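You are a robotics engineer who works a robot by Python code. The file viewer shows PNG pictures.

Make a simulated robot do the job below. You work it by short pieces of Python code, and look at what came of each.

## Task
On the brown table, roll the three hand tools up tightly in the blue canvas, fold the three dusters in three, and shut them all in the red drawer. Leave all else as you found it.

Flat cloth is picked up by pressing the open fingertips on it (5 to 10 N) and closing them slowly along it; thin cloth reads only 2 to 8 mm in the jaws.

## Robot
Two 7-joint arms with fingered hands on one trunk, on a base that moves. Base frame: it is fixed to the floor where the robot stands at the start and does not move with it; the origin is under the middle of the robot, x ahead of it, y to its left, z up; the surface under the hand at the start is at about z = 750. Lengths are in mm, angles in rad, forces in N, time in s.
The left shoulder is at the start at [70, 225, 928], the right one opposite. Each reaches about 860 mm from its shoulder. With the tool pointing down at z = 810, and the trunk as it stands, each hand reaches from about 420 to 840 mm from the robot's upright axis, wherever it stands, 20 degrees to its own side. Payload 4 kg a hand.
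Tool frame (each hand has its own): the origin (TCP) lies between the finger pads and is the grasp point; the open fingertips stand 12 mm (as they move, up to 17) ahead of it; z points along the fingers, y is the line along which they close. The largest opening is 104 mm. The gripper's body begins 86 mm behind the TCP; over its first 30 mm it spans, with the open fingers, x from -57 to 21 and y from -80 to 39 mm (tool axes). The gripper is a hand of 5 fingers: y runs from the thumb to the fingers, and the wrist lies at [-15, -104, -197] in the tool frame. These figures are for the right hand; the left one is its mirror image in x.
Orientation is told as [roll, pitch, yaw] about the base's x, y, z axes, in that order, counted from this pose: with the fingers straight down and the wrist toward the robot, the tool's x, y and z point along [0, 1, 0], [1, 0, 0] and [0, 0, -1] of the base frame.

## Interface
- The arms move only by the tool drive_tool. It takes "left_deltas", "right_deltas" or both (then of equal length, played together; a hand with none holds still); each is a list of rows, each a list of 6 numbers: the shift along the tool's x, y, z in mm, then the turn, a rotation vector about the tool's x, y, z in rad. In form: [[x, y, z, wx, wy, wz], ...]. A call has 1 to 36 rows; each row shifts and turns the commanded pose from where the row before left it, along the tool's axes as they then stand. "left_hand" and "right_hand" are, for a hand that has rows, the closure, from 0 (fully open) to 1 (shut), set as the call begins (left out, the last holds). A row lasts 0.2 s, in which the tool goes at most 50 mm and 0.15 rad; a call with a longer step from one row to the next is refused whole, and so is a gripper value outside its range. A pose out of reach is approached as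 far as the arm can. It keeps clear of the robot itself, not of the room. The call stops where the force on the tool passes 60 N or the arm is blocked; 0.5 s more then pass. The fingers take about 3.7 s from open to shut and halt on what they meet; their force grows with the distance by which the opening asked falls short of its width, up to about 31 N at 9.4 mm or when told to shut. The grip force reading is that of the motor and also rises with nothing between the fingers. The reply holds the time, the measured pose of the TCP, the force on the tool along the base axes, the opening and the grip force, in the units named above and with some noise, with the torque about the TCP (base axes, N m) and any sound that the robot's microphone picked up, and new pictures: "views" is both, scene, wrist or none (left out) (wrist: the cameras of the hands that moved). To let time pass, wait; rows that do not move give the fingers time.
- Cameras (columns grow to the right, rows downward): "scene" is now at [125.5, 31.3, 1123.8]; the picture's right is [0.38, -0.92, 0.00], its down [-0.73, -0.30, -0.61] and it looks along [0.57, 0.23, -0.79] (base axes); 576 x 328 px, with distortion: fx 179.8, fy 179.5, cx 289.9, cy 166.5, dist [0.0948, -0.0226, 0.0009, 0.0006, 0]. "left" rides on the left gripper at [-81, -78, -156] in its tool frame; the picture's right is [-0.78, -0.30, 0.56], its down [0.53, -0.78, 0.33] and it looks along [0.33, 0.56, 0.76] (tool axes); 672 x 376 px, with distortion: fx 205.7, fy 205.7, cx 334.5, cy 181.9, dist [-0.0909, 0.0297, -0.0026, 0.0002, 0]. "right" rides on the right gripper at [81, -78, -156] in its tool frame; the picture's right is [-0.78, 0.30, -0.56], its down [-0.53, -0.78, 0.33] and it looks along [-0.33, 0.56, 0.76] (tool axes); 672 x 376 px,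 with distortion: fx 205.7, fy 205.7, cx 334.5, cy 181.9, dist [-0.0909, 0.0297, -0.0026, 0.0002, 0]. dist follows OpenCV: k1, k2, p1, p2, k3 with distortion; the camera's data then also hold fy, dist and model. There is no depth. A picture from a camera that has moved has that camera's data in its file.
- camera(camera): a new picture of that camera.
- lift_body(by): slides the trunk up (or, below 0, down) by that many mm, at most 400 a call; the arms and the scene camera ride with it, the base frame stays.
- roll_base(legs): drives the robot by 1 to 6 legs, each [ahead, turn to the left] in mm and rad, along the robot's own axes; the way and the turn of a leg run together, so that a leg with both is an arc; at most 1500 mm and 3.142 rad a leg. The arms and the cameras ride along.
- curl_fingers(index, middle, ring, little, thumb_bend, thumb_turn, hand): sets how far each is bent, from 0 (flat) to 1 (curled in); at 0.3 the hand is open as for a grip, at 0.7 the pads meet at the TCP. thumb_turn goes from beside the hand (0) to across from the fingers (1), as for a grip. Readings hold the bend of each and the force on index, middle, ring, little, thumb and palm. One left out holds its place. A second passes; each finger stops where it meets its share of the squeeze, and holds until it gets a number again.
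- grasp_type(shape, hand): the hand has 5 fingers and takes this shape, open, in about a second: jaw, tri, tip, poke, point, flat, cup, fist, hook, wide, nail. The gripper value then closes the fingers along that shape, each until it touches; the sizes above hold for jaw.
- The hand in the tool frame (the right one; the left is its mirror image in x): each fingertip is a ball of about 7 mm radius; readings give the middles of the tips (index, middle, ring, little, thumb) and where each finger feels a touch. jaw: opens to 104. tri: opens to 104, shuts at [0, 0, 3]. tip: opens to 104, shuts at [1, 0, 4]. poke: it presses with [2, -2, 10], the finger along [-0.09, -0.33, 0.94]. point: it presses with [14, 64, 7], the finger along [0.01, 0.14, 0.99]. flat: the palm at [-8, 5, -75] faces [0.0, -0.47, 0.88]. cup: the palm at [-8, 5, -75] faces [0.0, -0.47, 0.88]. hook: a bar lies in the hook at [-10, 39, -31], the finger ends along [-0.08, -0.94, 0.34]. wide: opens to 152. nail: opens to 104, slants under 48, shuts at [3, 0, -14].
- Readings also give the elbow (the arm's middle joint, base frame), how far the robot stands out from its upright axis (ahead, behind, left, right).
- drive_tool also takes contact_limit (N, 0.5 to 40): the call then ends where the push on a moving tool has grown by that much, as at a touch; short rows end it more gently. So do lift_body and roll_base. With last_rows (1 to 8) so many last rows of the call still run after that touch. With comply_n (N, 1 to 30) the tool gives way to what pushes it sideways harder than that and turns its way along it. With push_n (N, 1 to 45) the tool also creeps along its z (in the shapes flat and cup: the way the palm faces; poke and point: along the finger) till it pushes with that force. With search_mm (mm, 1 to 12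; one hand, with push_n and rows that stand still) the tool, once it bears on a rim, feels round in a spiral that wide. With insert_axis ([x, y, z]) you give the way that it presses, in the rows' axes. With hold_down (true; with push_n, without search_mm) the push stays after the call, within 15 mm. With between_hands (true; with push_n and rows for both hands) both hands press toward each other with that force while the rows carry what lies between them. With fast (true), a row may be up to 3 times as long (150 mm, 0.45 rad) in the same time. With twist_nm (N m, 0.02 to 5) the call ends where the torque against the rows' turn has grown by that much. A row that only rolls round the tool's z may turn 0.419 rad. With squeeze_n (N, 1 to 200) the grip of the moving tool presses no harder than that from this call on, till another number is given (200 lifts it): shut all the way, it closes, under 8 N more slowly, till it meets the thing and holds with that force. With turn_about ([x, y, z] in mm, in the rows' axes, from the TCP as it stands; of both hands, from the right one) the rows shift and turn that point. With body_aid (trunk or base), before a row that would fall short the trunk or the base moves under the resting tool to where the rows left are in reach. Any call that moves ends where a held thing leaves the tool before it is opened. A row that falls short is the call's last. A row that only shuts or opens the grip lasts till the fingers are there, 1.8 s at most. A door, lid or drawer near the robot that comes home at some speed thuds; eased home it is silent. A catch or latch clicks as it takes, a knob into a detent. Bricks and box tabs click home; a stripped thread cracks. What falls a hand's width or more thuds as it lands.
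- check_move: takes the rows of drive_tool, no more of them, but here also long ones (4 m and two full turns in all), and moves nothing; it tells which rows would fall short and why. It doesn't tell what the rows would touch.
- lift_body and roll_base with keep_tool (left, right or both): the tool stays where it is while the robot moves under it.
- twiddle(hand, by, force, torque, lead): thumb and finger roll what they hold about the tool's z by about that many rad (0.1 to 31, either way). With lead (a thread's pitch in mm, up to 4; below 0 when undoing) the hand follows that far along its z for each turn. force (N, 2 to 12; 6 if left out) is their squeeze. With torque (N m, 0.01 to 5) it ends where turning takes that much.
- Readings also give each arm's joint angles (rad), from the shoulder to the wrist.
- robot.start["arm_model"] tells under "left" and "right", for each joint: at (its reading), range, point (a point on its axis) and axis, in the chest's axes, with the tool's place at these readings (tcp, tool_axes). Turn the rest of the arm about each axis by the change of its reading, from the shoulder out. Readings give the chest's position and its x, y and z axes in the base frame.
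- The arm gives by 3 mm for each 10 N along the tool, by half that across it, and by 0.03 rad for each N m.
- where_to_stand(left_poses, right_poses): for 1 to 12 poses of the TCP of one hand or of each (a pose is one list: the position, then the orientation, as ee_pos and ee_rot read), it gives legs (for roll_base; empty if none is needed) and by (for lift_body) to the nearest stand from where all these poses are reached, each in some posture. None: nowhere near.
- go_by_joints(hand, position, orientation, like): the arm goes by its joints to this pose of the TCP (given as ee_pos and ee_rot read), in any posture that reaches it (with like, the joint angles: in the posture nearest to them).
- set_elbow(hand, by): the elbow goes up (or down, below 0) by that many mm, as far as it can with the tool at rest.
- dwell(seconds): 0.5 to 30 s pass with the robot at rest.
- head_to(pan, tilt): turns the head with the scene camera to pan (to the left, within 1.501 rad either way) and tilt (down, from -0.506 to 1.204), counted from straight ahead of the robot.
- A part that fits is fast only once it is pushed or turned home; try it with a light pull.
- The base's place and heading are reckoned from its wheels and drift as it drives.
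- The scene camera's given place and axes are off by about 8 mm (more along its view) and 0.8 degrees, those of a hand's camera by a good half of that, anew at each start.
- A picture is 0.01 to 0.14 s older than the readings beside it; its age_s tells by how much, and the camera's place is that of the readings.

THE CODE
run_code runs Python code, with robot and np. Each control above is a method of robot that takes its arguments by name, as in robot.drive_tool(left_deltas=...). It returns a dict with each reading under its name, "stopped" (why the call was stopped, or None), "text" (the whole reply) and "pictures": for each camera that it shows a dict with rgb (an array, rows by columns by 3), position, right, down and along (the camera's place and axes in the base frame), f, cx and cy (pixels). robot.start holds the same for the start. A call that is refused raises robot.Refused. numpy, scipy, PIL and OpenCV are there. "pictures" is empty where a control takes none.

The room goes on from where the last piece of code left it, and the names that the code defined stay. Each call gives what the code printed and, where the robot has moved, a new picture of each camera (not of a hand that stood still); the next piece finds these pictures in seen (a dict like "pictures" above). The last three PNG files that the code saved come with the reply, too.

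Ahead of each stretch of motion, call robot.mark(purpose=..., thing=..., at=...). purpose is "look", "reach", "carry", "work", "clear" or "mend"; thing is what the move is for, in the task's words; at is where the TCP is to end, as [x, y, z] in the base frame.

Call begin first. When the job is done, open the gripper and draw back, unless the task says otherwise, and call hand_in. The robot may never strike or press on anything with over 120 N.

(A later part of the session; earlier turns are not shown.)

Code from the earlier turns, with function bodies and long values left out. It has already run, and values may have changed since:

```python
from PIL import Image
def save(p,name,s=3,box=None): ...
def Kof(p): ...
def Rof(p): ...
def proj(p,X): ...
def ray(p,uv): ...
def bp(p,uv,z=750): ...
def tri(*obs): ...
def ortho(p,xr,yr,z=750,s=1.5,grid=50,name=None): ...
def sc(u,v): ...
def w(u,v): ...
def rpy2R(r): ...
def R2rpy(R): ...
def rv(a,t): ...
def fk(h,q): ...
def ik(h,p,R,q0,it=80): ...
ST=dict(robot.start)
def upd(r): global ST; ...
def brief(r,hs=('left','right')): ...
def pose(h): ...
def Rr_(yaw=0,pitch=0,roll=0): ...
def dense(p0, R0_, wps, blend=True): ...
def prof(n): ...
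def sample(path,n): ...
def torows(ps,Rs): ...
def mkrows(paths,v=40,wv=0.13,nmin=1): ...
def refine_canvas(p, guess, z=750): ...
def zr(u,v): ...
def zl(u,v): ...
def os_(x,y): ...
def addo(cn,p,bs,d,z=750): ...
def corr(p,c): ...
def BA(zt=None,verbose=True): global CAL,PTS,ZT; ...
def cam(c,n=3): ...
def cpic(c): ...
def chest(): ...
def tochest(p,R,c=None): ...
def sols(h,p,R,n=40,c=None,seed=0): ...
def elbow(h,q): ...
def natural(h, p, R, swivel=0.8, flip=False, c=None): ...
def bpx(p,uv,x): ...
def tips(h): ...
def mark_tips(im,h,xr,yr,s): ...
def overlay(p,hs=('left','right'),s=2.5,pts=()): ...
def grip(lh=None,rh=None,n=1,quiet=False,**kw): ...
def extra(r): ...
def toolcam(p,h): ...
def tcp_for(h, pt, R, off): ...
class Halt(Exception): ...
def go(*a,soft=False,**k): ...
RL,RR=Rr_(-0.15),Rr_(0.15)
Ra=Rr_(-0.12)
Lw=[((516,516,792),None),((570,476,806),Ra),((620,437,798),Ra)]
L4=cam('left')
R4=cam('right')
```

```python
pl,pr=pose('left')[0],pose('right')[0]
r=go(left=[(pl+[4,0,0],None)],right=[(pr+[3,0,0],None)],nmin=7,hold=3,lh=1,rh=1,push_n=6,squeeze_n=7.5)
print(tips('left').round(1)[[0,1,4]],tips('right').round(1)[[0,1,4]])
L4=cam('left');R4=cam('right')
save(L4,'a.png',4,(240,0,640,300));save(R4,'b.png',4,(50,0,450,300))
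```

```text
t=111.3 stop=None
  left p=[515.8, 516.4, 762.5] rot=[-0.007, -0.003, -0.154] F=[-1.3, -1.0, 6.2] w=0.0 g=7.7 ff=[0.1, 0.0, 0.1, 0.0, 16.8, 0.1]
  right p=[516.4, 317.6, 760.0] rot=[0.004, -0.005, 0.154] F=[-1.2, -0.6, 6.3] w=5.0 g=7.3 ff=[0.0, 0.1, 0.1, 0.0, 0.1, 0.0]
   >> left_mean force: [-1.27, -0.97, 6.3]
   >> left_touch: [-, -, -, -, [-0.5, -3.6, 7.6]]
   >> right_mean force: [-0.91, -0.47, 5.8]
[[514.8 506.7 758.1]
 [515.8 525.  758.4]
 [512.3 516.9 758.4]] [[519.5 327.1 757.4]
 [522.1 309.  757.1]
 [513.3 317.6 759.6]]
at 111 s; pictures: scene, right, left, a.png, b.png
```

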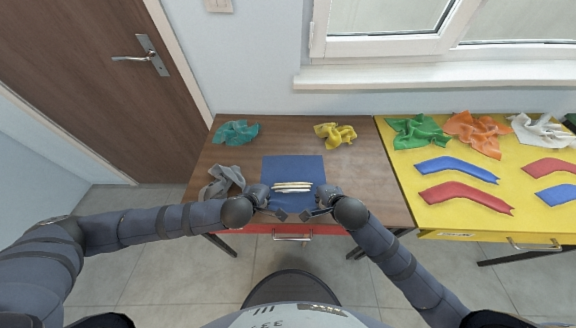

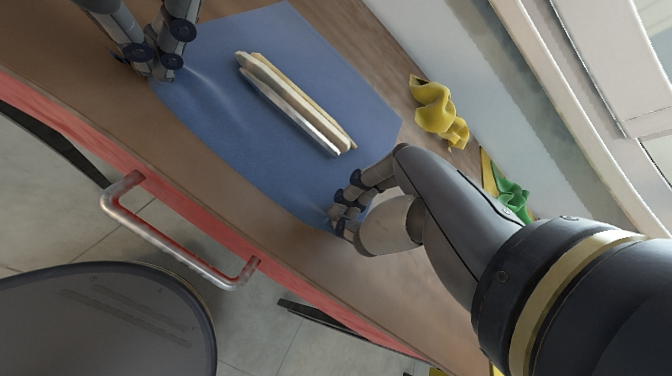

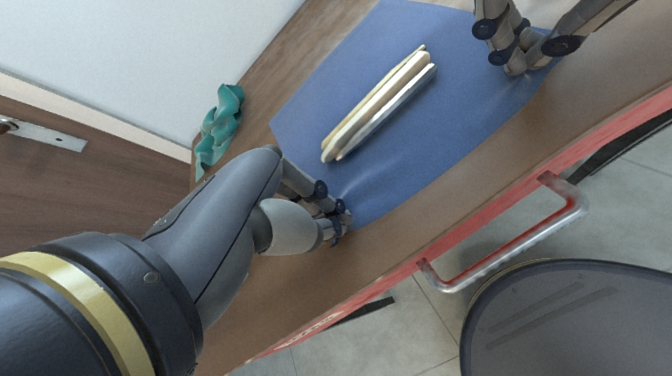

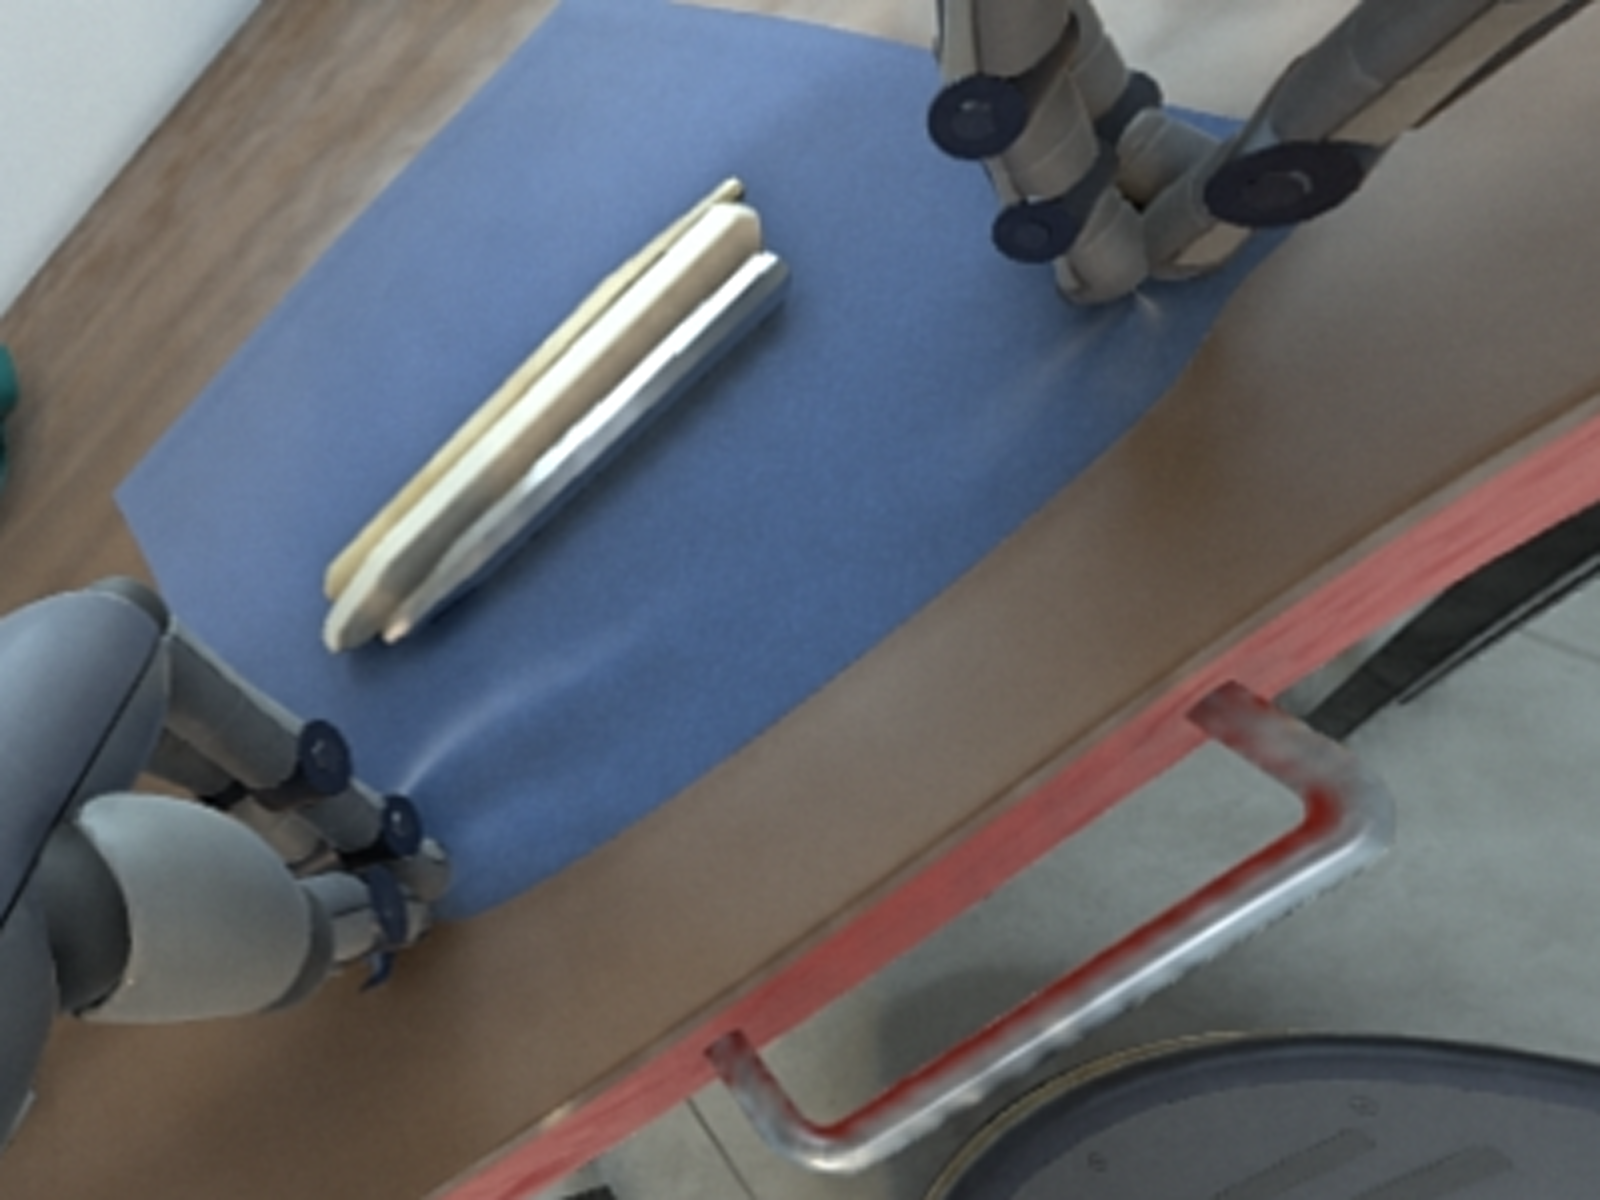

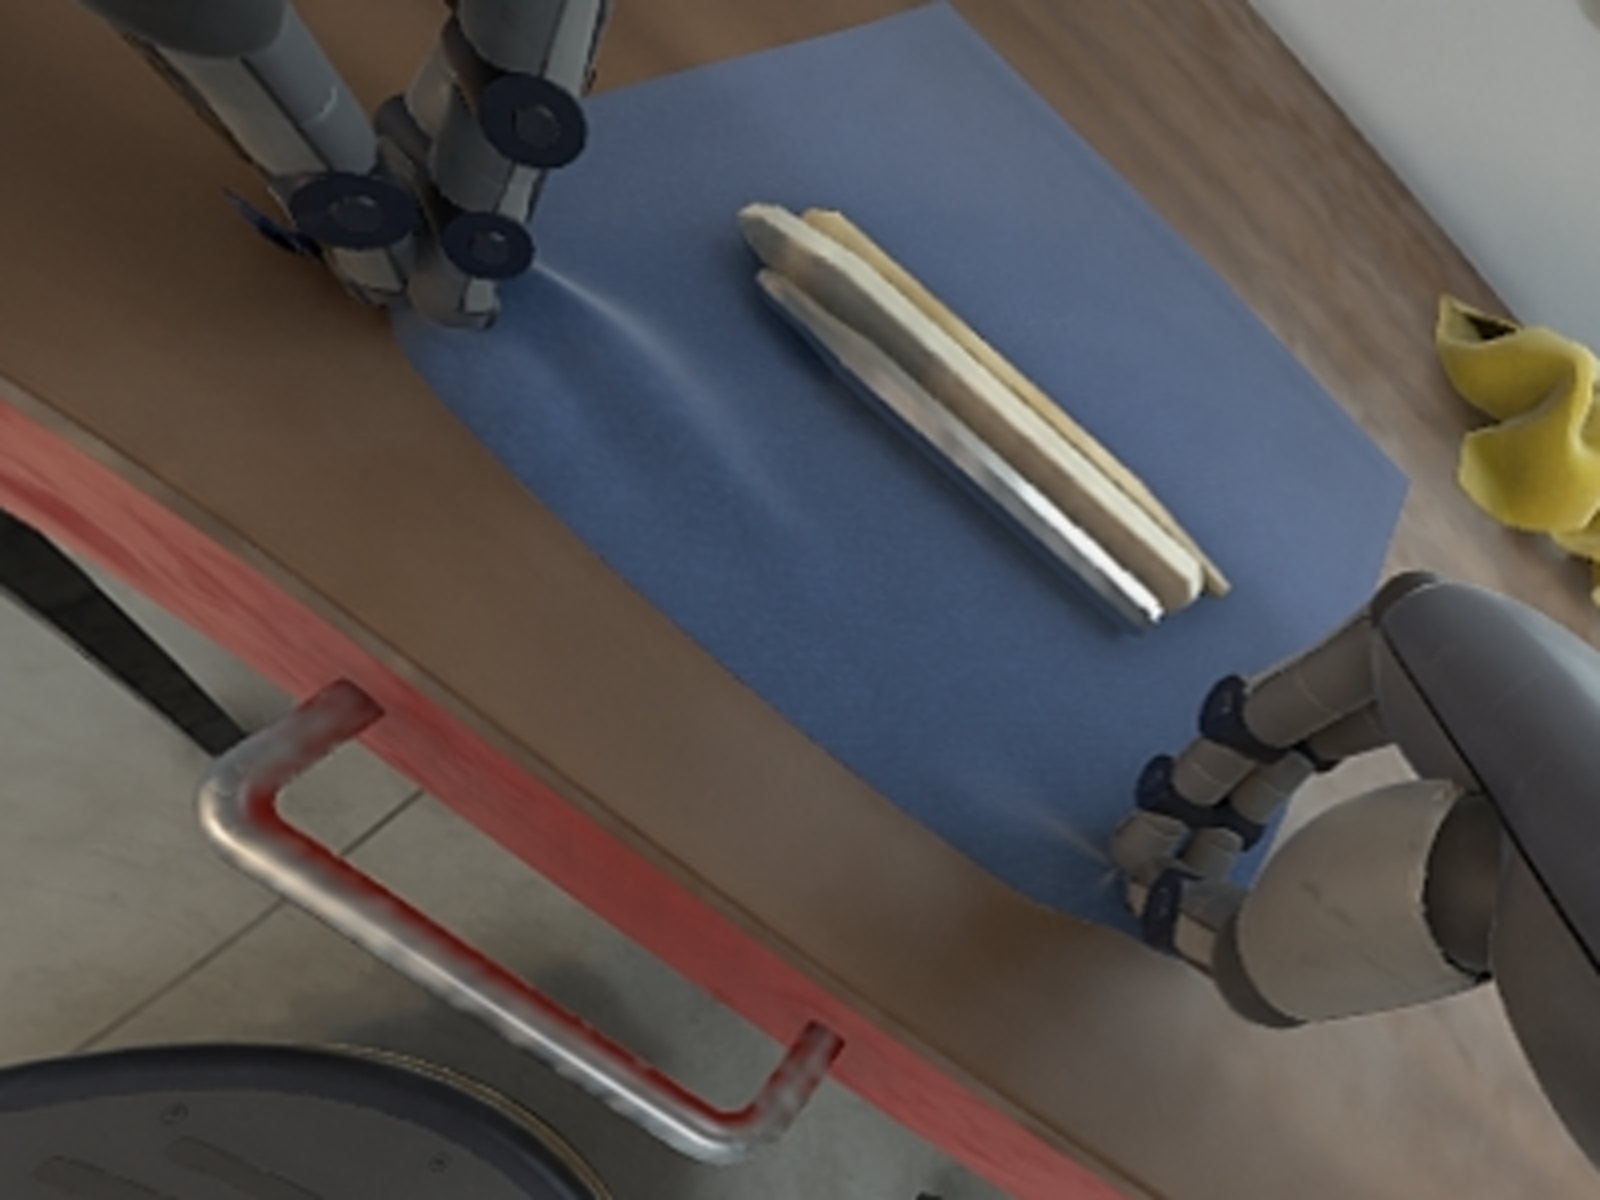

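```python
robot.mark(purpose='work',thing='blue canvas',at=[600,317,780])
pl,pr=pose('left')[0],pose('right')[0]
r=go(left=[((520,516.5,787),None)],right=[((520,317.5,787),None)],v=6,soft=True)
L4=cam('left');R4=cam('right')
save(L4,'a.png',4,(240,0,640,300));save(R4,'b.png',4,(50,0,450,300))
```

```text
t=112.5 stop=stopped in row 5 (right hand): the held thing left the tool; the commanded pose is now the measured one
  left p=[520.1, 516.6, 776.8] rot=[-0.005, -0.004, -0.15] F=[0.7, -0.6, -0.5] w=0.0 g=7.6 ff=[0.0, 0.0, 0.0, 0.0, 0.1, 0.0]
  right p=[518.9, 317.2, 775.1] rot=[0.0, 0.0, 0.154] F=[-0.7, 0.2, 0.6] w=0.0 g=0.6 ff=[0.0, 0.0, 0.1, 0.0, 0.0, 0.0]
at 113 s; pictures: scene, right, left, a.png, b.png
```

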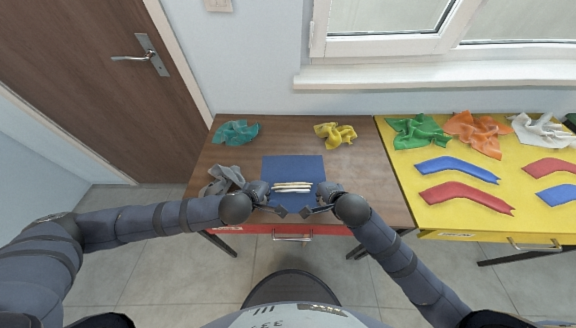

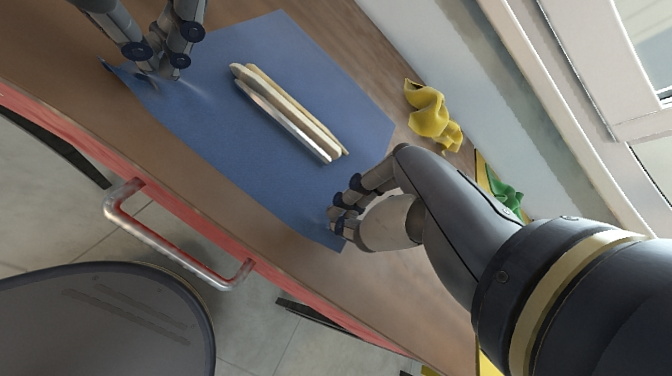

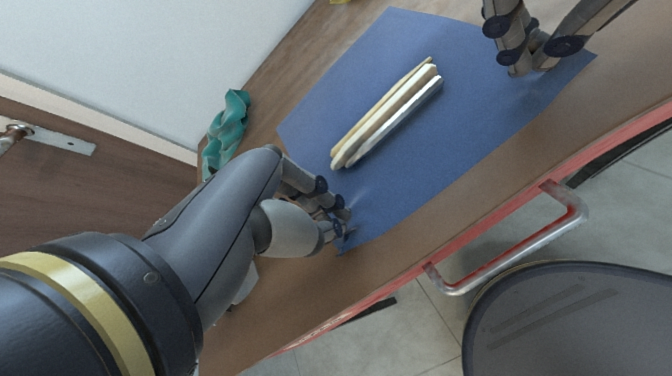

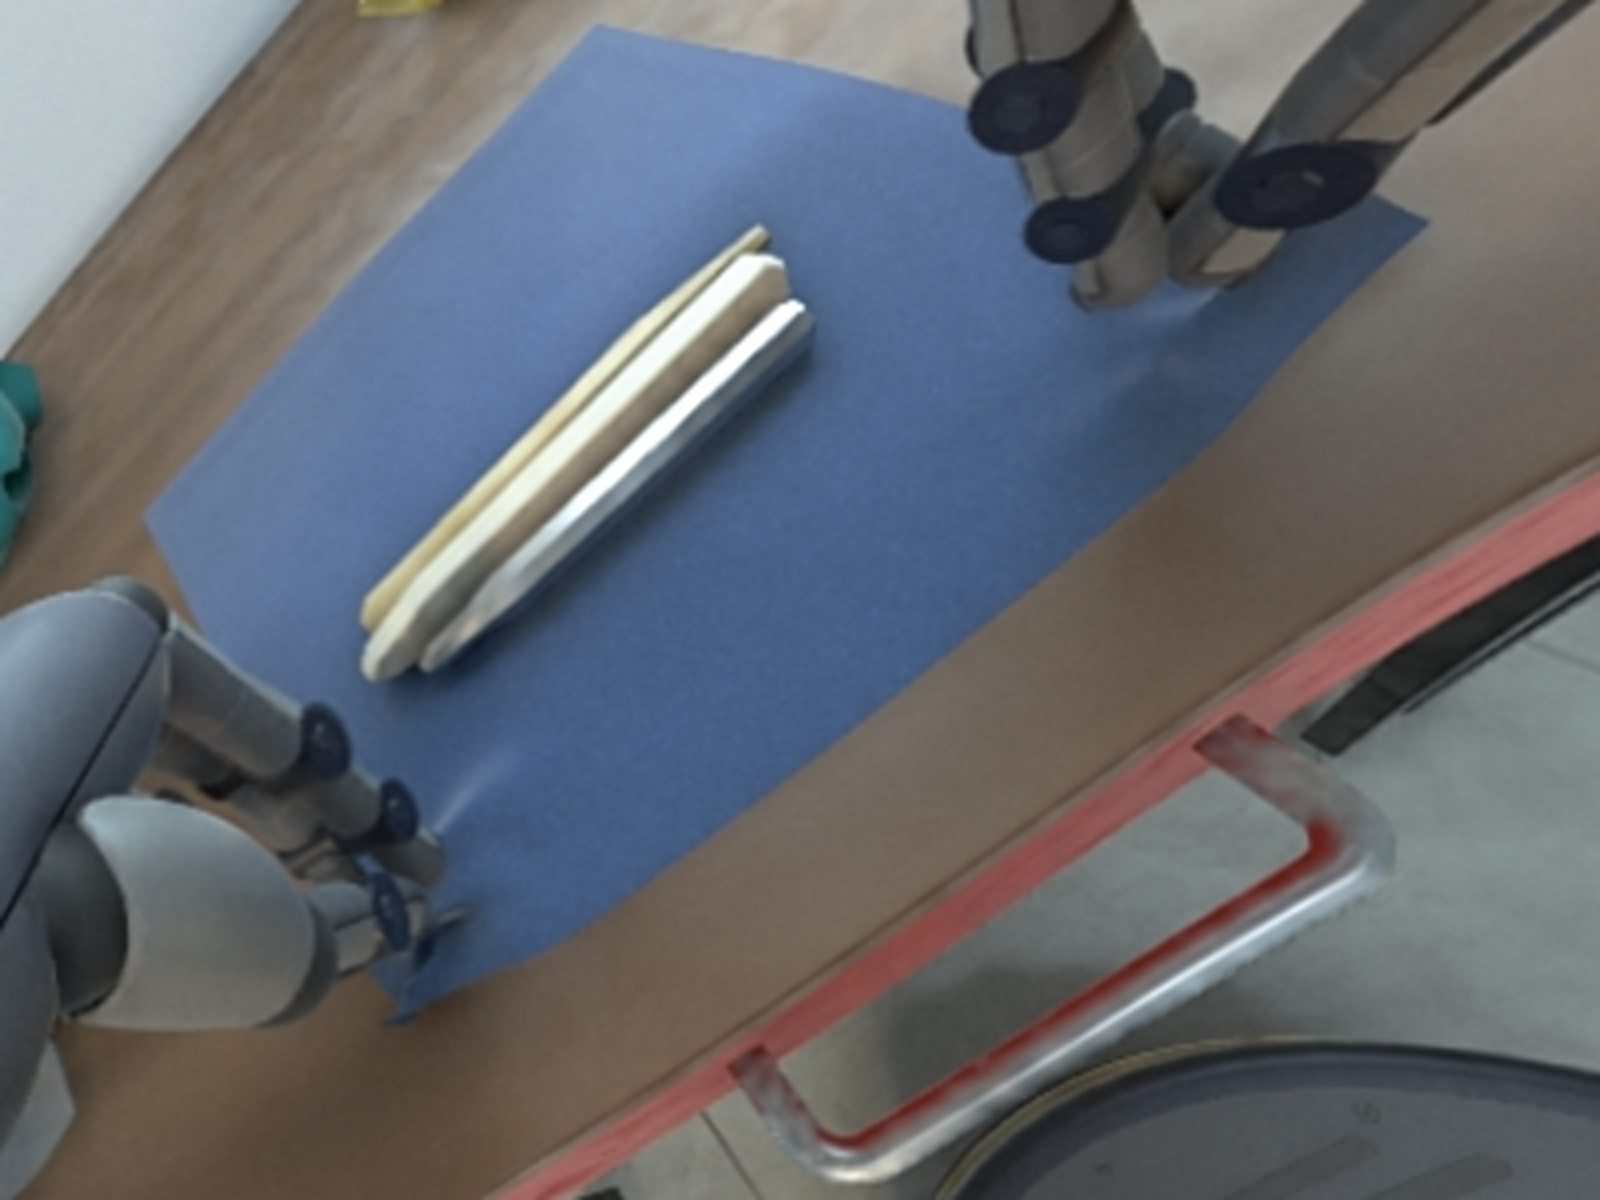

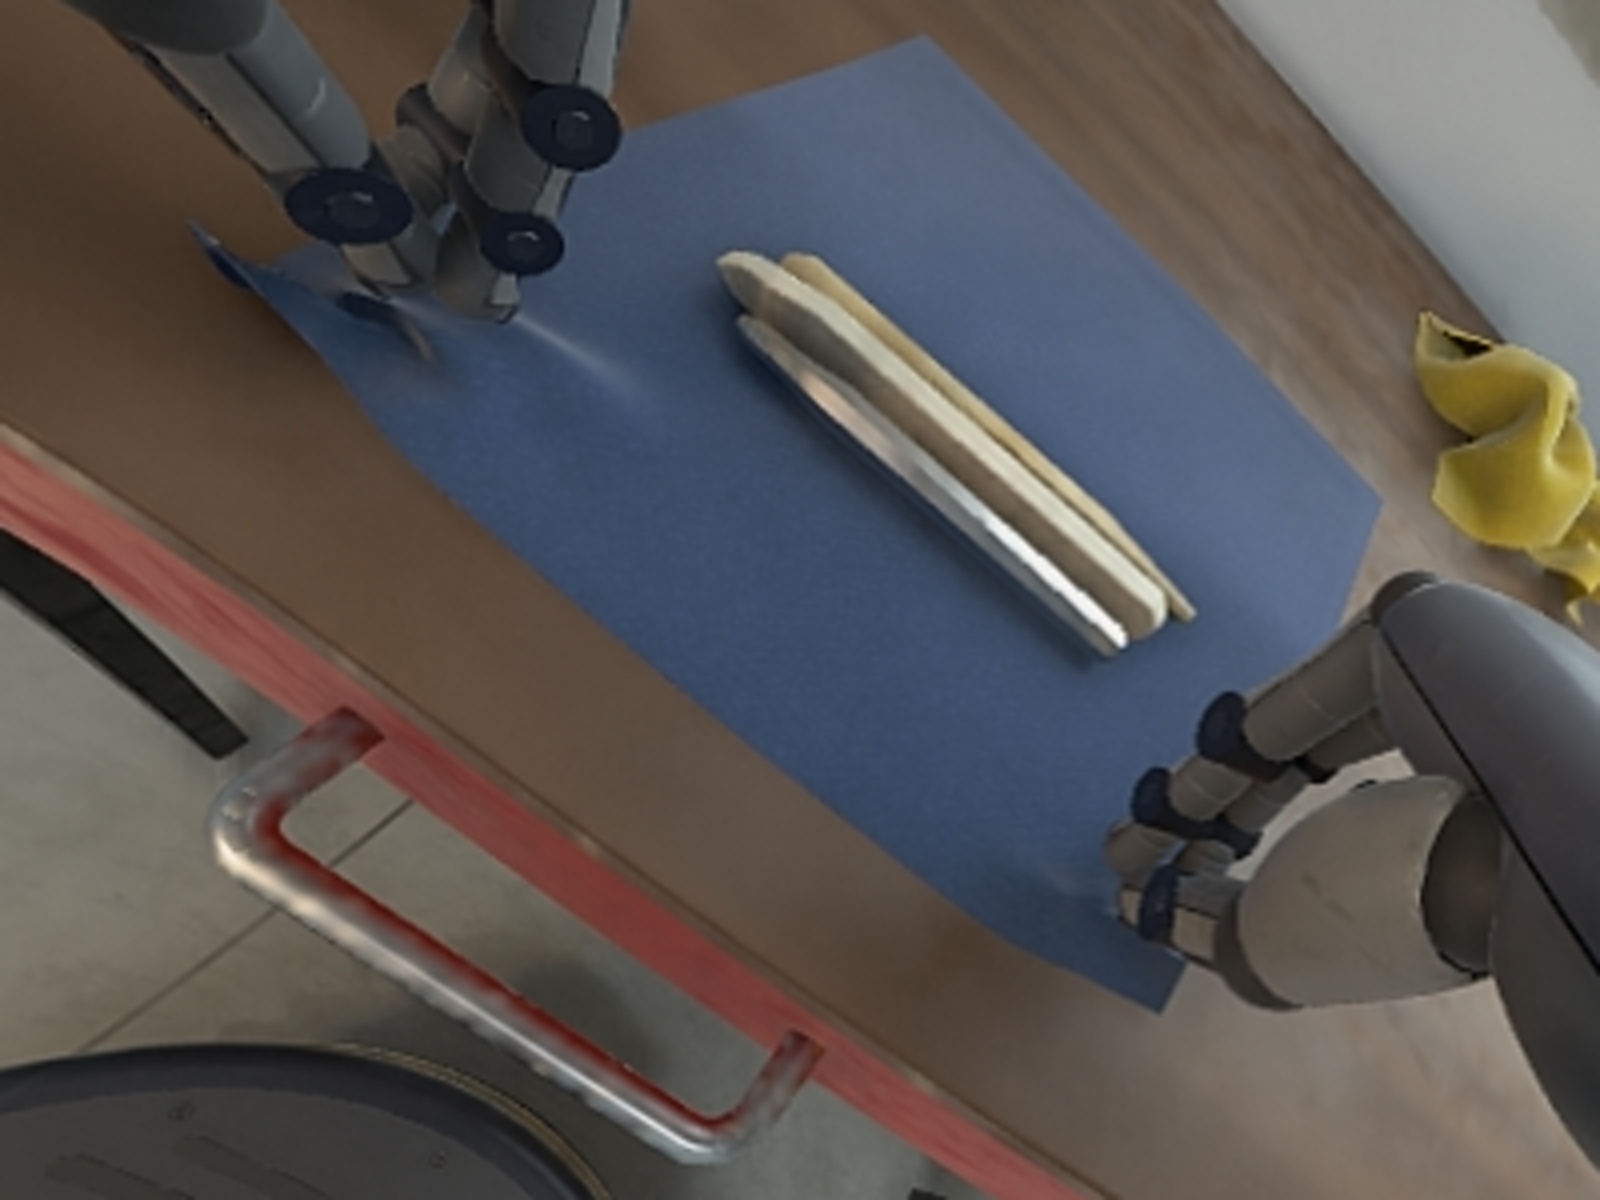

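```python
L4=cam('left',6);R4=cam('right',6)
def gam(im,g=0.7): return (255*(im/255.)**g).astype(np.uint8)
save(gam(L4['rgb']),'a.png',10,(290,175,410,275));save(gam(R4['rgb']),'b.png',10,(90,20,230,130))
print(ST['left_fingertips'],ST['left_bend'],ST['right_fingertips'],ST['right_bend'])
ortho(R4,(460,780),(260,580),z=751,s=3,grid=20,name='c.png');
```

```text
[[-9.2, 1.2, 2.9], [8.5, -1.3, 4.0], [25.5, -3.6, -65.9], [37.6, -5.2, -69.9], [0.0, -3.5, 4.1]] [0.71, 0.72, 1.0, 1.0, 0.7, 1.0] [[8.6, 6.2, 4.6], [-9.3, 4.2, 4.1], [-24.1, -7.1, -59.8], [-35.4, -7.5, -65.4], [0.0, -5.8, 3.6]] [0.7, 0.71, 0.98, 0.98, 0.7, 1.0]
at 113 s; pictures: a.png, b.png, c.png
```

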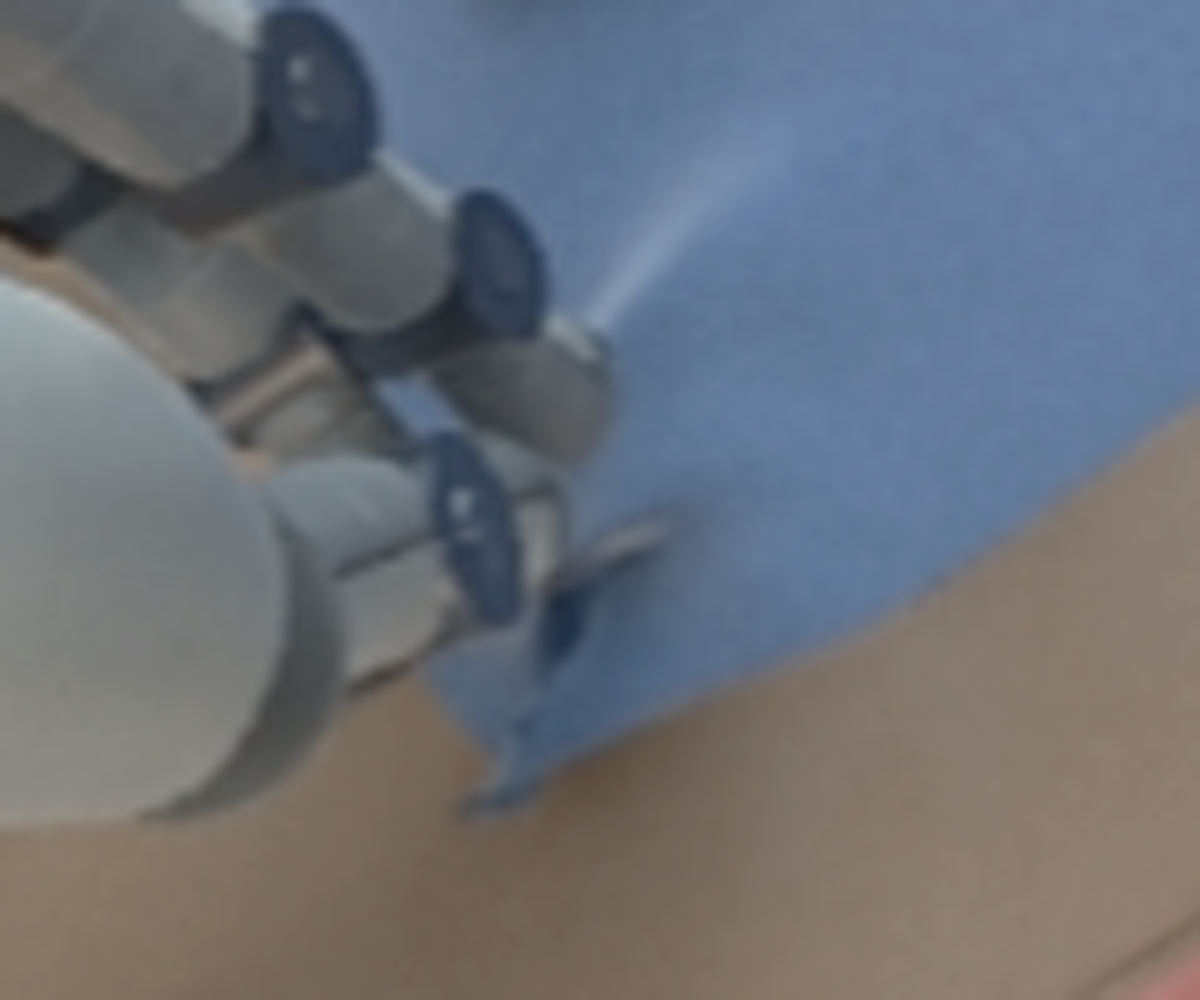

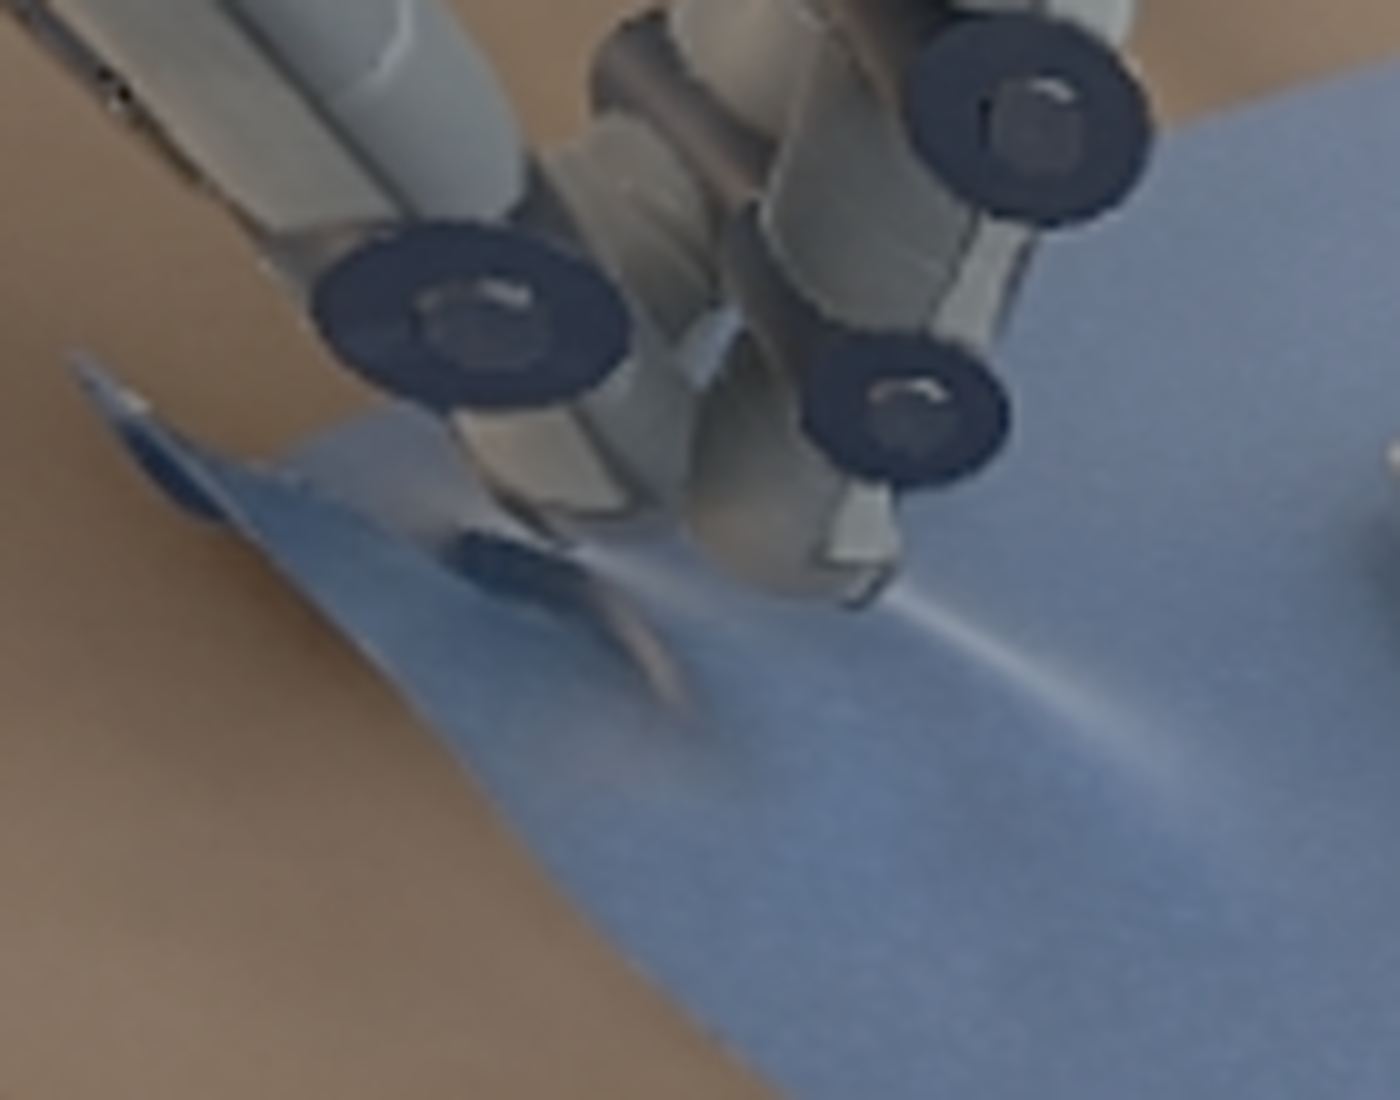

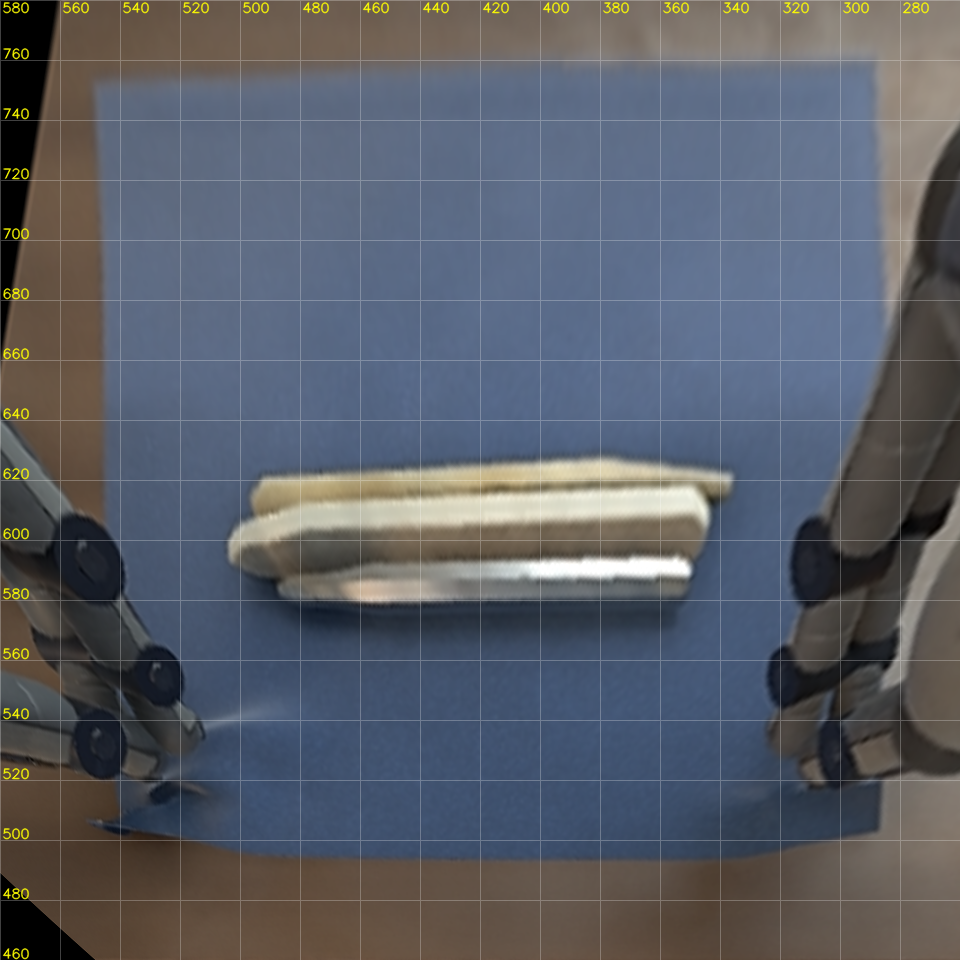

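```python
robot.mark(purpose='mend',thing='blue canvas',at=[500,317,775])
r=go(left=[((520,516.5,795),None)],right=[((520,317,795),None)],v=12,quiet=True,lh=0.8,rh=0.8,squeeze_n=200)
r=upd(robot.roll_base(legs=[[-70,0]]));print(r['robot x, y, heading'])
upd(robot.grasp_type(shape='jaw',hand='left'));upd(robot.grasp_type(shape='jaw',hand='right'))
FT={'left':np.array([2.5,30.5,4.4]),'right':np.array([-2.5,30.5,4.4])}
RL,RR=Rr_(-0.12,0.12),Rr_(0.12,0.12)
tl=tcp_for('left',(528,517,780),RL,FT['left']);tr=tcp_for('right',(528,316,780),RR,FT['right'])
r=grip(0.55,0.55,quiet=True)
r=go(left=[(tl,RL)],right=[(tr,RR)],v=25)
print(r['left_fingertips'],tips('left').round(1),tips('right').round(1))
L4=cam('left');R4=cam('right')
Image.fromarray(mark_tips(ortho(L4,(440,660),(260,580),z=751,s=3,grid=20),'left',(440,660),(260,580),3)).save('a.png')
Image.fromarray(mark_tips(ortho(R4,(440,660),(260,580),z=751,s=3,grid=20),'right',(440,660),(260,580),3)).save('b.png')
```

```text
[46.9, 411.7, 0.023]
t=120.4 stop=None
  left p=[498.3, 517.6, 788.7] rot=[0.0, 0.12, -0.119] F=[1.3, -0.6, 0.5] w=46.8 g=0.0 ff=[0.0, 0.0, 0.0, 0.0, 0.0, 0.1]
  right p=[498.3, 315.0, 787.9] rot=[-0.004, 0.124, 0.122] F=[-1.8, 0.0, 0.2] w=46.2 g=0.0 ff=[0.0, 0.1, 0.1, 0.0, 0.0, 0.1]
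[[-5.2, 30.4, 3.8], [11.5, 30.9, 4.4], [26.8, 30.8, -0.5], [42.5, 33.0, -11.6], [0.1, -30.6, 2.7]] [[527.2 508.9 781.3]
 [529.6 525.4 780.6]
 [531.9 540.6 785.5]
 [537.3 555.7 796.3]
 [467.8 521.3 789.7]] [[526.8 324.2 780.5]
 [528.2 308.1 781.2]
 [531.7 292.4 784.4]
 [537.4 276.5 795.6]
 [467.9 311.6 788.4]]
at 120 s; pictures: scene, right, left, a.png, b.png
```

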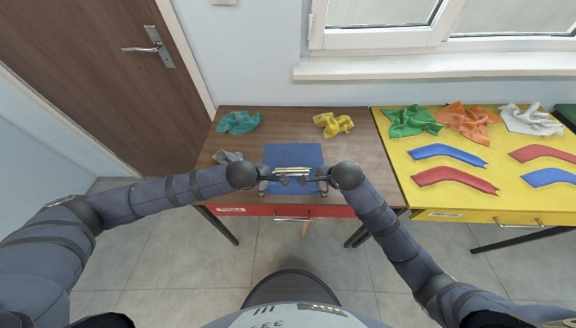

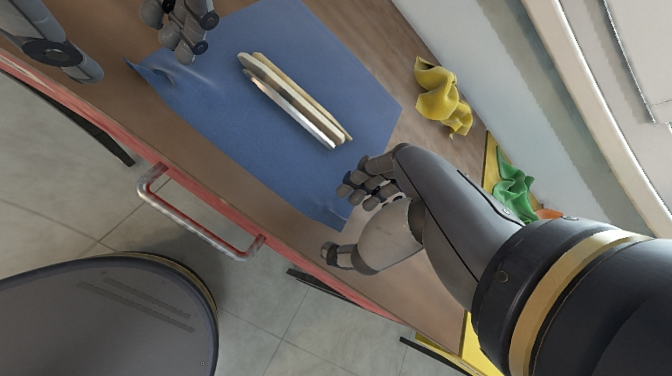

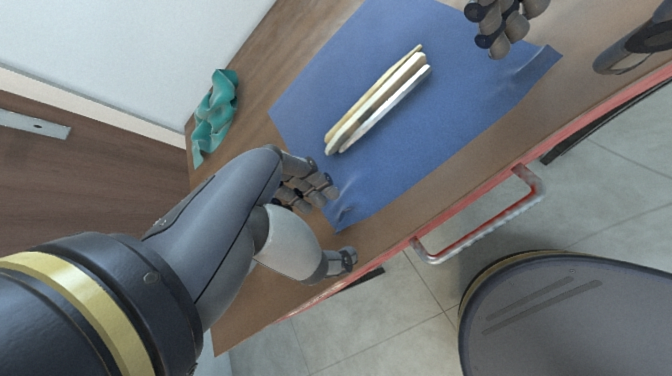

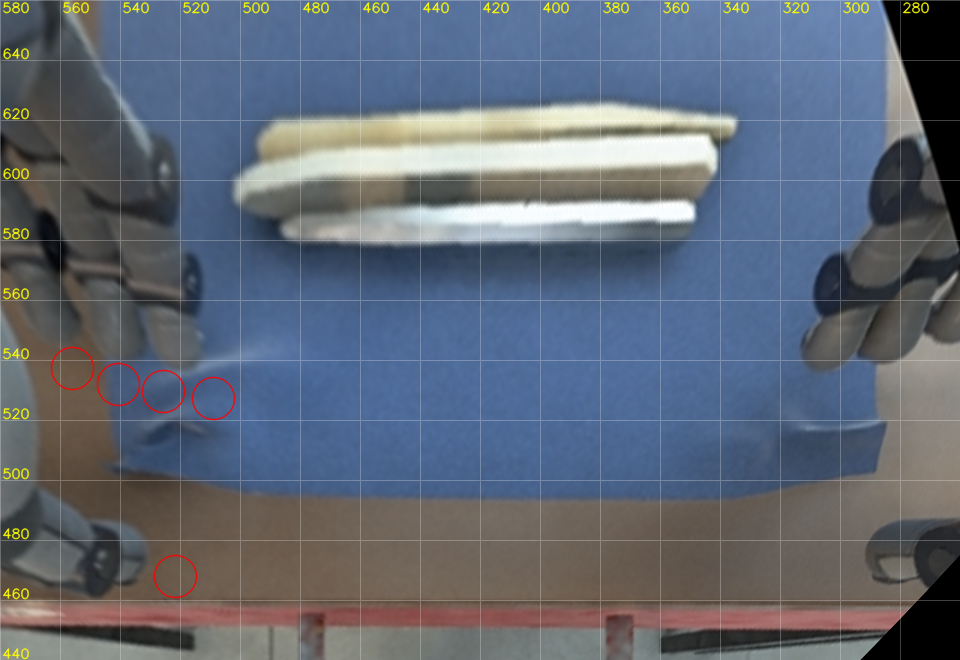

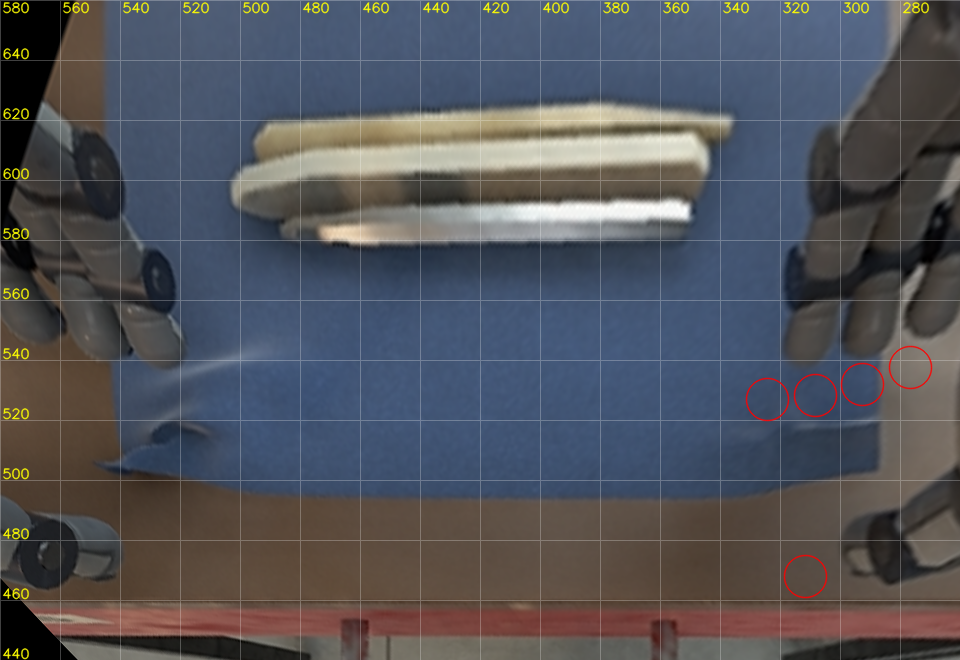

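```python
robot.mark(purpose='work',thing='blue canvas',at=[437,317,766])
tl=tcp_for('left',(525,513,760.5),RL,FT['left']);tr=tcp_for('right',(525,320,760.5),RR,FT['right'])
r=go(left=[(tl,RL)],right=[(tr,RR)],v=8,quiet=True)
r=upd(robot.drive_tool(left_deltas=[[0.]*6]*5,right_deltas=[[0.]*6]*5,push_n=4));brief(r)
print(tips('left').round(1)[[0,1,4]],tips('right').round(1)[[0,1,4]])
pl,pr=pose('left')[0],pose('right')[0]
r=go(left=[(pl+[-56,0,0],None)],right=[(pr+[-56,0,0],None)],v=6,push_n=4)
print(tips('left').round(1)[[0,1,4]],tips('right').round(1)[[0,1,4]])
L4=cam('left');R4=cam('right')
Image.fromarray(mark_tips(ortho(L4,(400,660),(260,580),z=751,s=3,grid=20),'left',(400,660),(260,580),3)).save('a.png')
Image.fromarray(mark_tips(ortho(R4,(400,660),(260,580),z=751,s=3,grid=20),'right',(400,660),(260,580),3)).save('b.png')
```

```text
t=122.7 stop=None
  left p=[495.3, 514.0, 765.5] rot=[-0.002, 0.11, -0.119] F=[2.1, 1.7, 4.7] w=47.1 g=0.0 ff=[0.0, 0.1, 0.0, 0.0, 0.0, 0.0]
  right p=[495.0, 319.4, 764.6] rot=[0.005, 0.112, 0.122] F=[0.1, -0.6, 5.2] w=46.2 g=0.0 ff=[0.1, 0.1, 0.0, 0.0, 0.0, 0.0]
[[524.3 505.3 758.4]
 [526.7 521.8 757.7]
 [464.8 517.7 766.2]] [[523.6 328.7 757.6]
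 [524.9 312.5 758.2]
 [464.6 316.  764.7]]
t=125.4 stop=None
  left p=[439.0, 514.3, 765.8] rot=[-0.002, 0.115, -0.119] F=[2.5, -1.0, 2.8] w=46.8 g=0.0 ff=[0.0, 0.1, 0.0, 0.0, 0.0, 0.1]
  right p=[439.3, 319.0, 764.8] rot=[0.007, 0.112, 0.122] F=[0.8, -0.1, 4.4] w=46.8 g=0.1 ff=[0.1, 0.1, 0.1, 0.0, 0.0, 0.1]
[[467.9 505.6 758.5]
 [470.3 522.1 757.9]
 [408.5 518.  766.6]] [[467.9 328.3 757.8]
 [471.2 311.7 757.4]
 [408.9 315.6 764.9]]
at 126 s; pictures: scene, right, left, a.png, b.png
```

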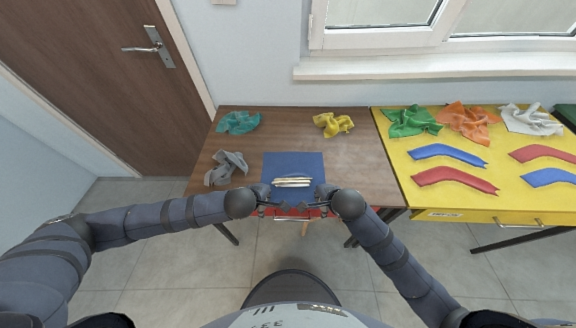

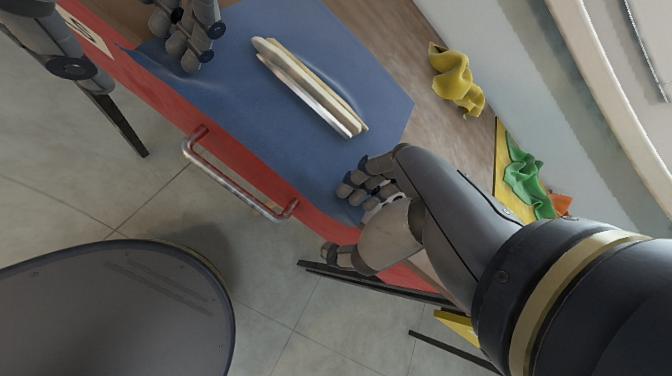

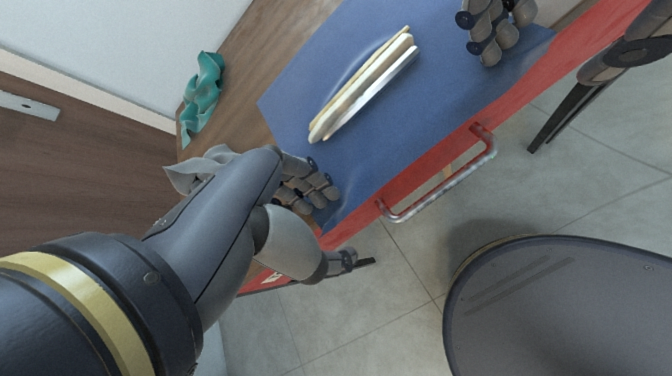

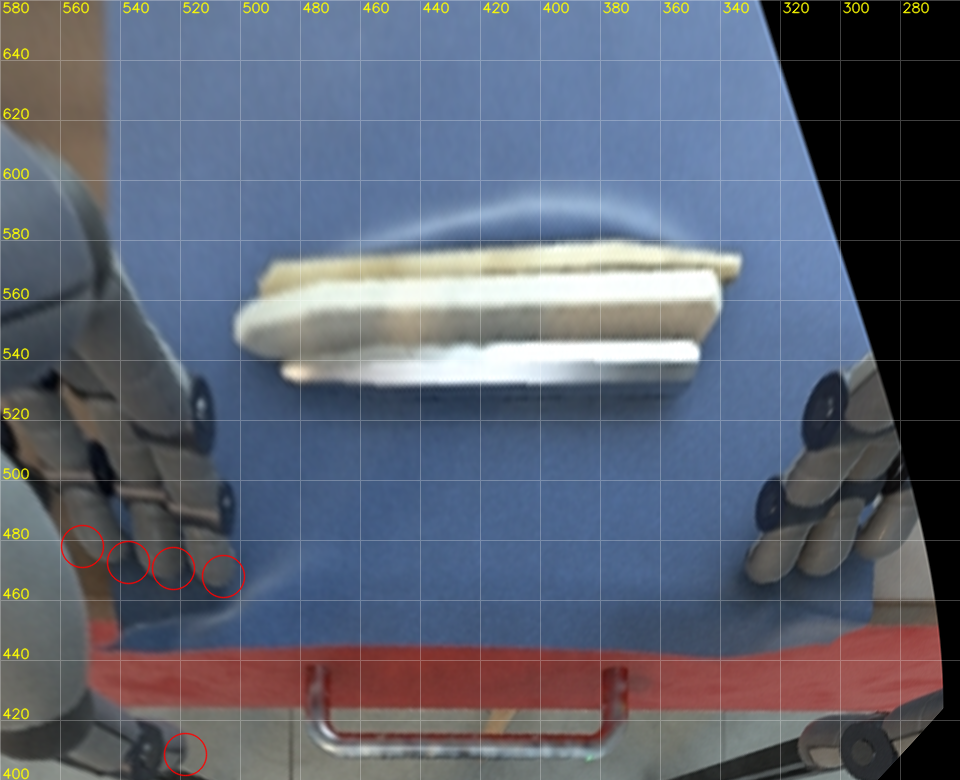

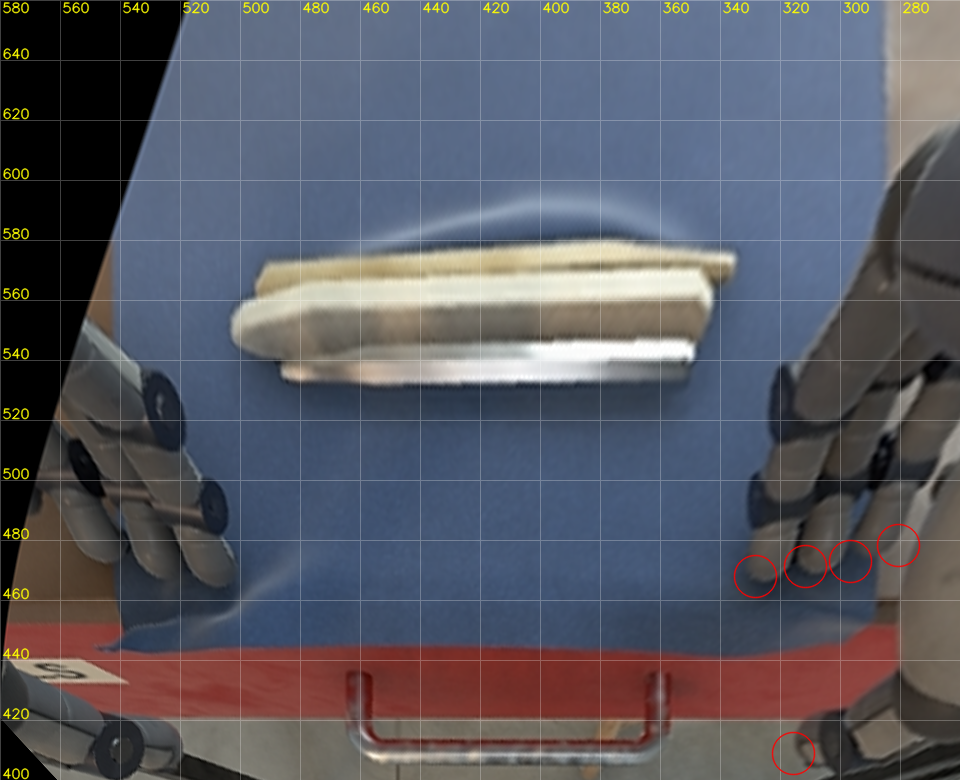

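```python
def tro(p,a,q,b,z=751): return tri((p,proj(p,[*a,z])),(q,proj(q,[*b,z])))
print('left corner',tro(L4,(443,546),R4,(444,548)))
print('right corner',tro(L4,(453,289.5),R4,(452.5,288.5)))
print('handle root',tro(L4,(437,474),R4,(435,460.5)))
print(L4['position'],R4['position'])
save(gam(L4['rgb']),'a.png',6,(300,0,600,270));save(gam(R4['rgb']),'b.png',6,(100,0,400,270))
S4=cam('scene',5);save(gam(S4['rgb']),'c.png',10,(230,150,360,240))
```

```text
left corner (array([440.2, 541.2, 759.1]), array([0.3, 0.3]))
right corner (array([454.8, 285.8, 746.5]), array([0.2, 0.2]))
handle root (array([465.9, 489.3, 669.8]), array([0.1, 0.1]))
[373.25864634 440.38307788 929.29473875] [366.03626329 395.91279064 932.94517891]
at 126 s; pictures: a.png, b.png, c.png
```

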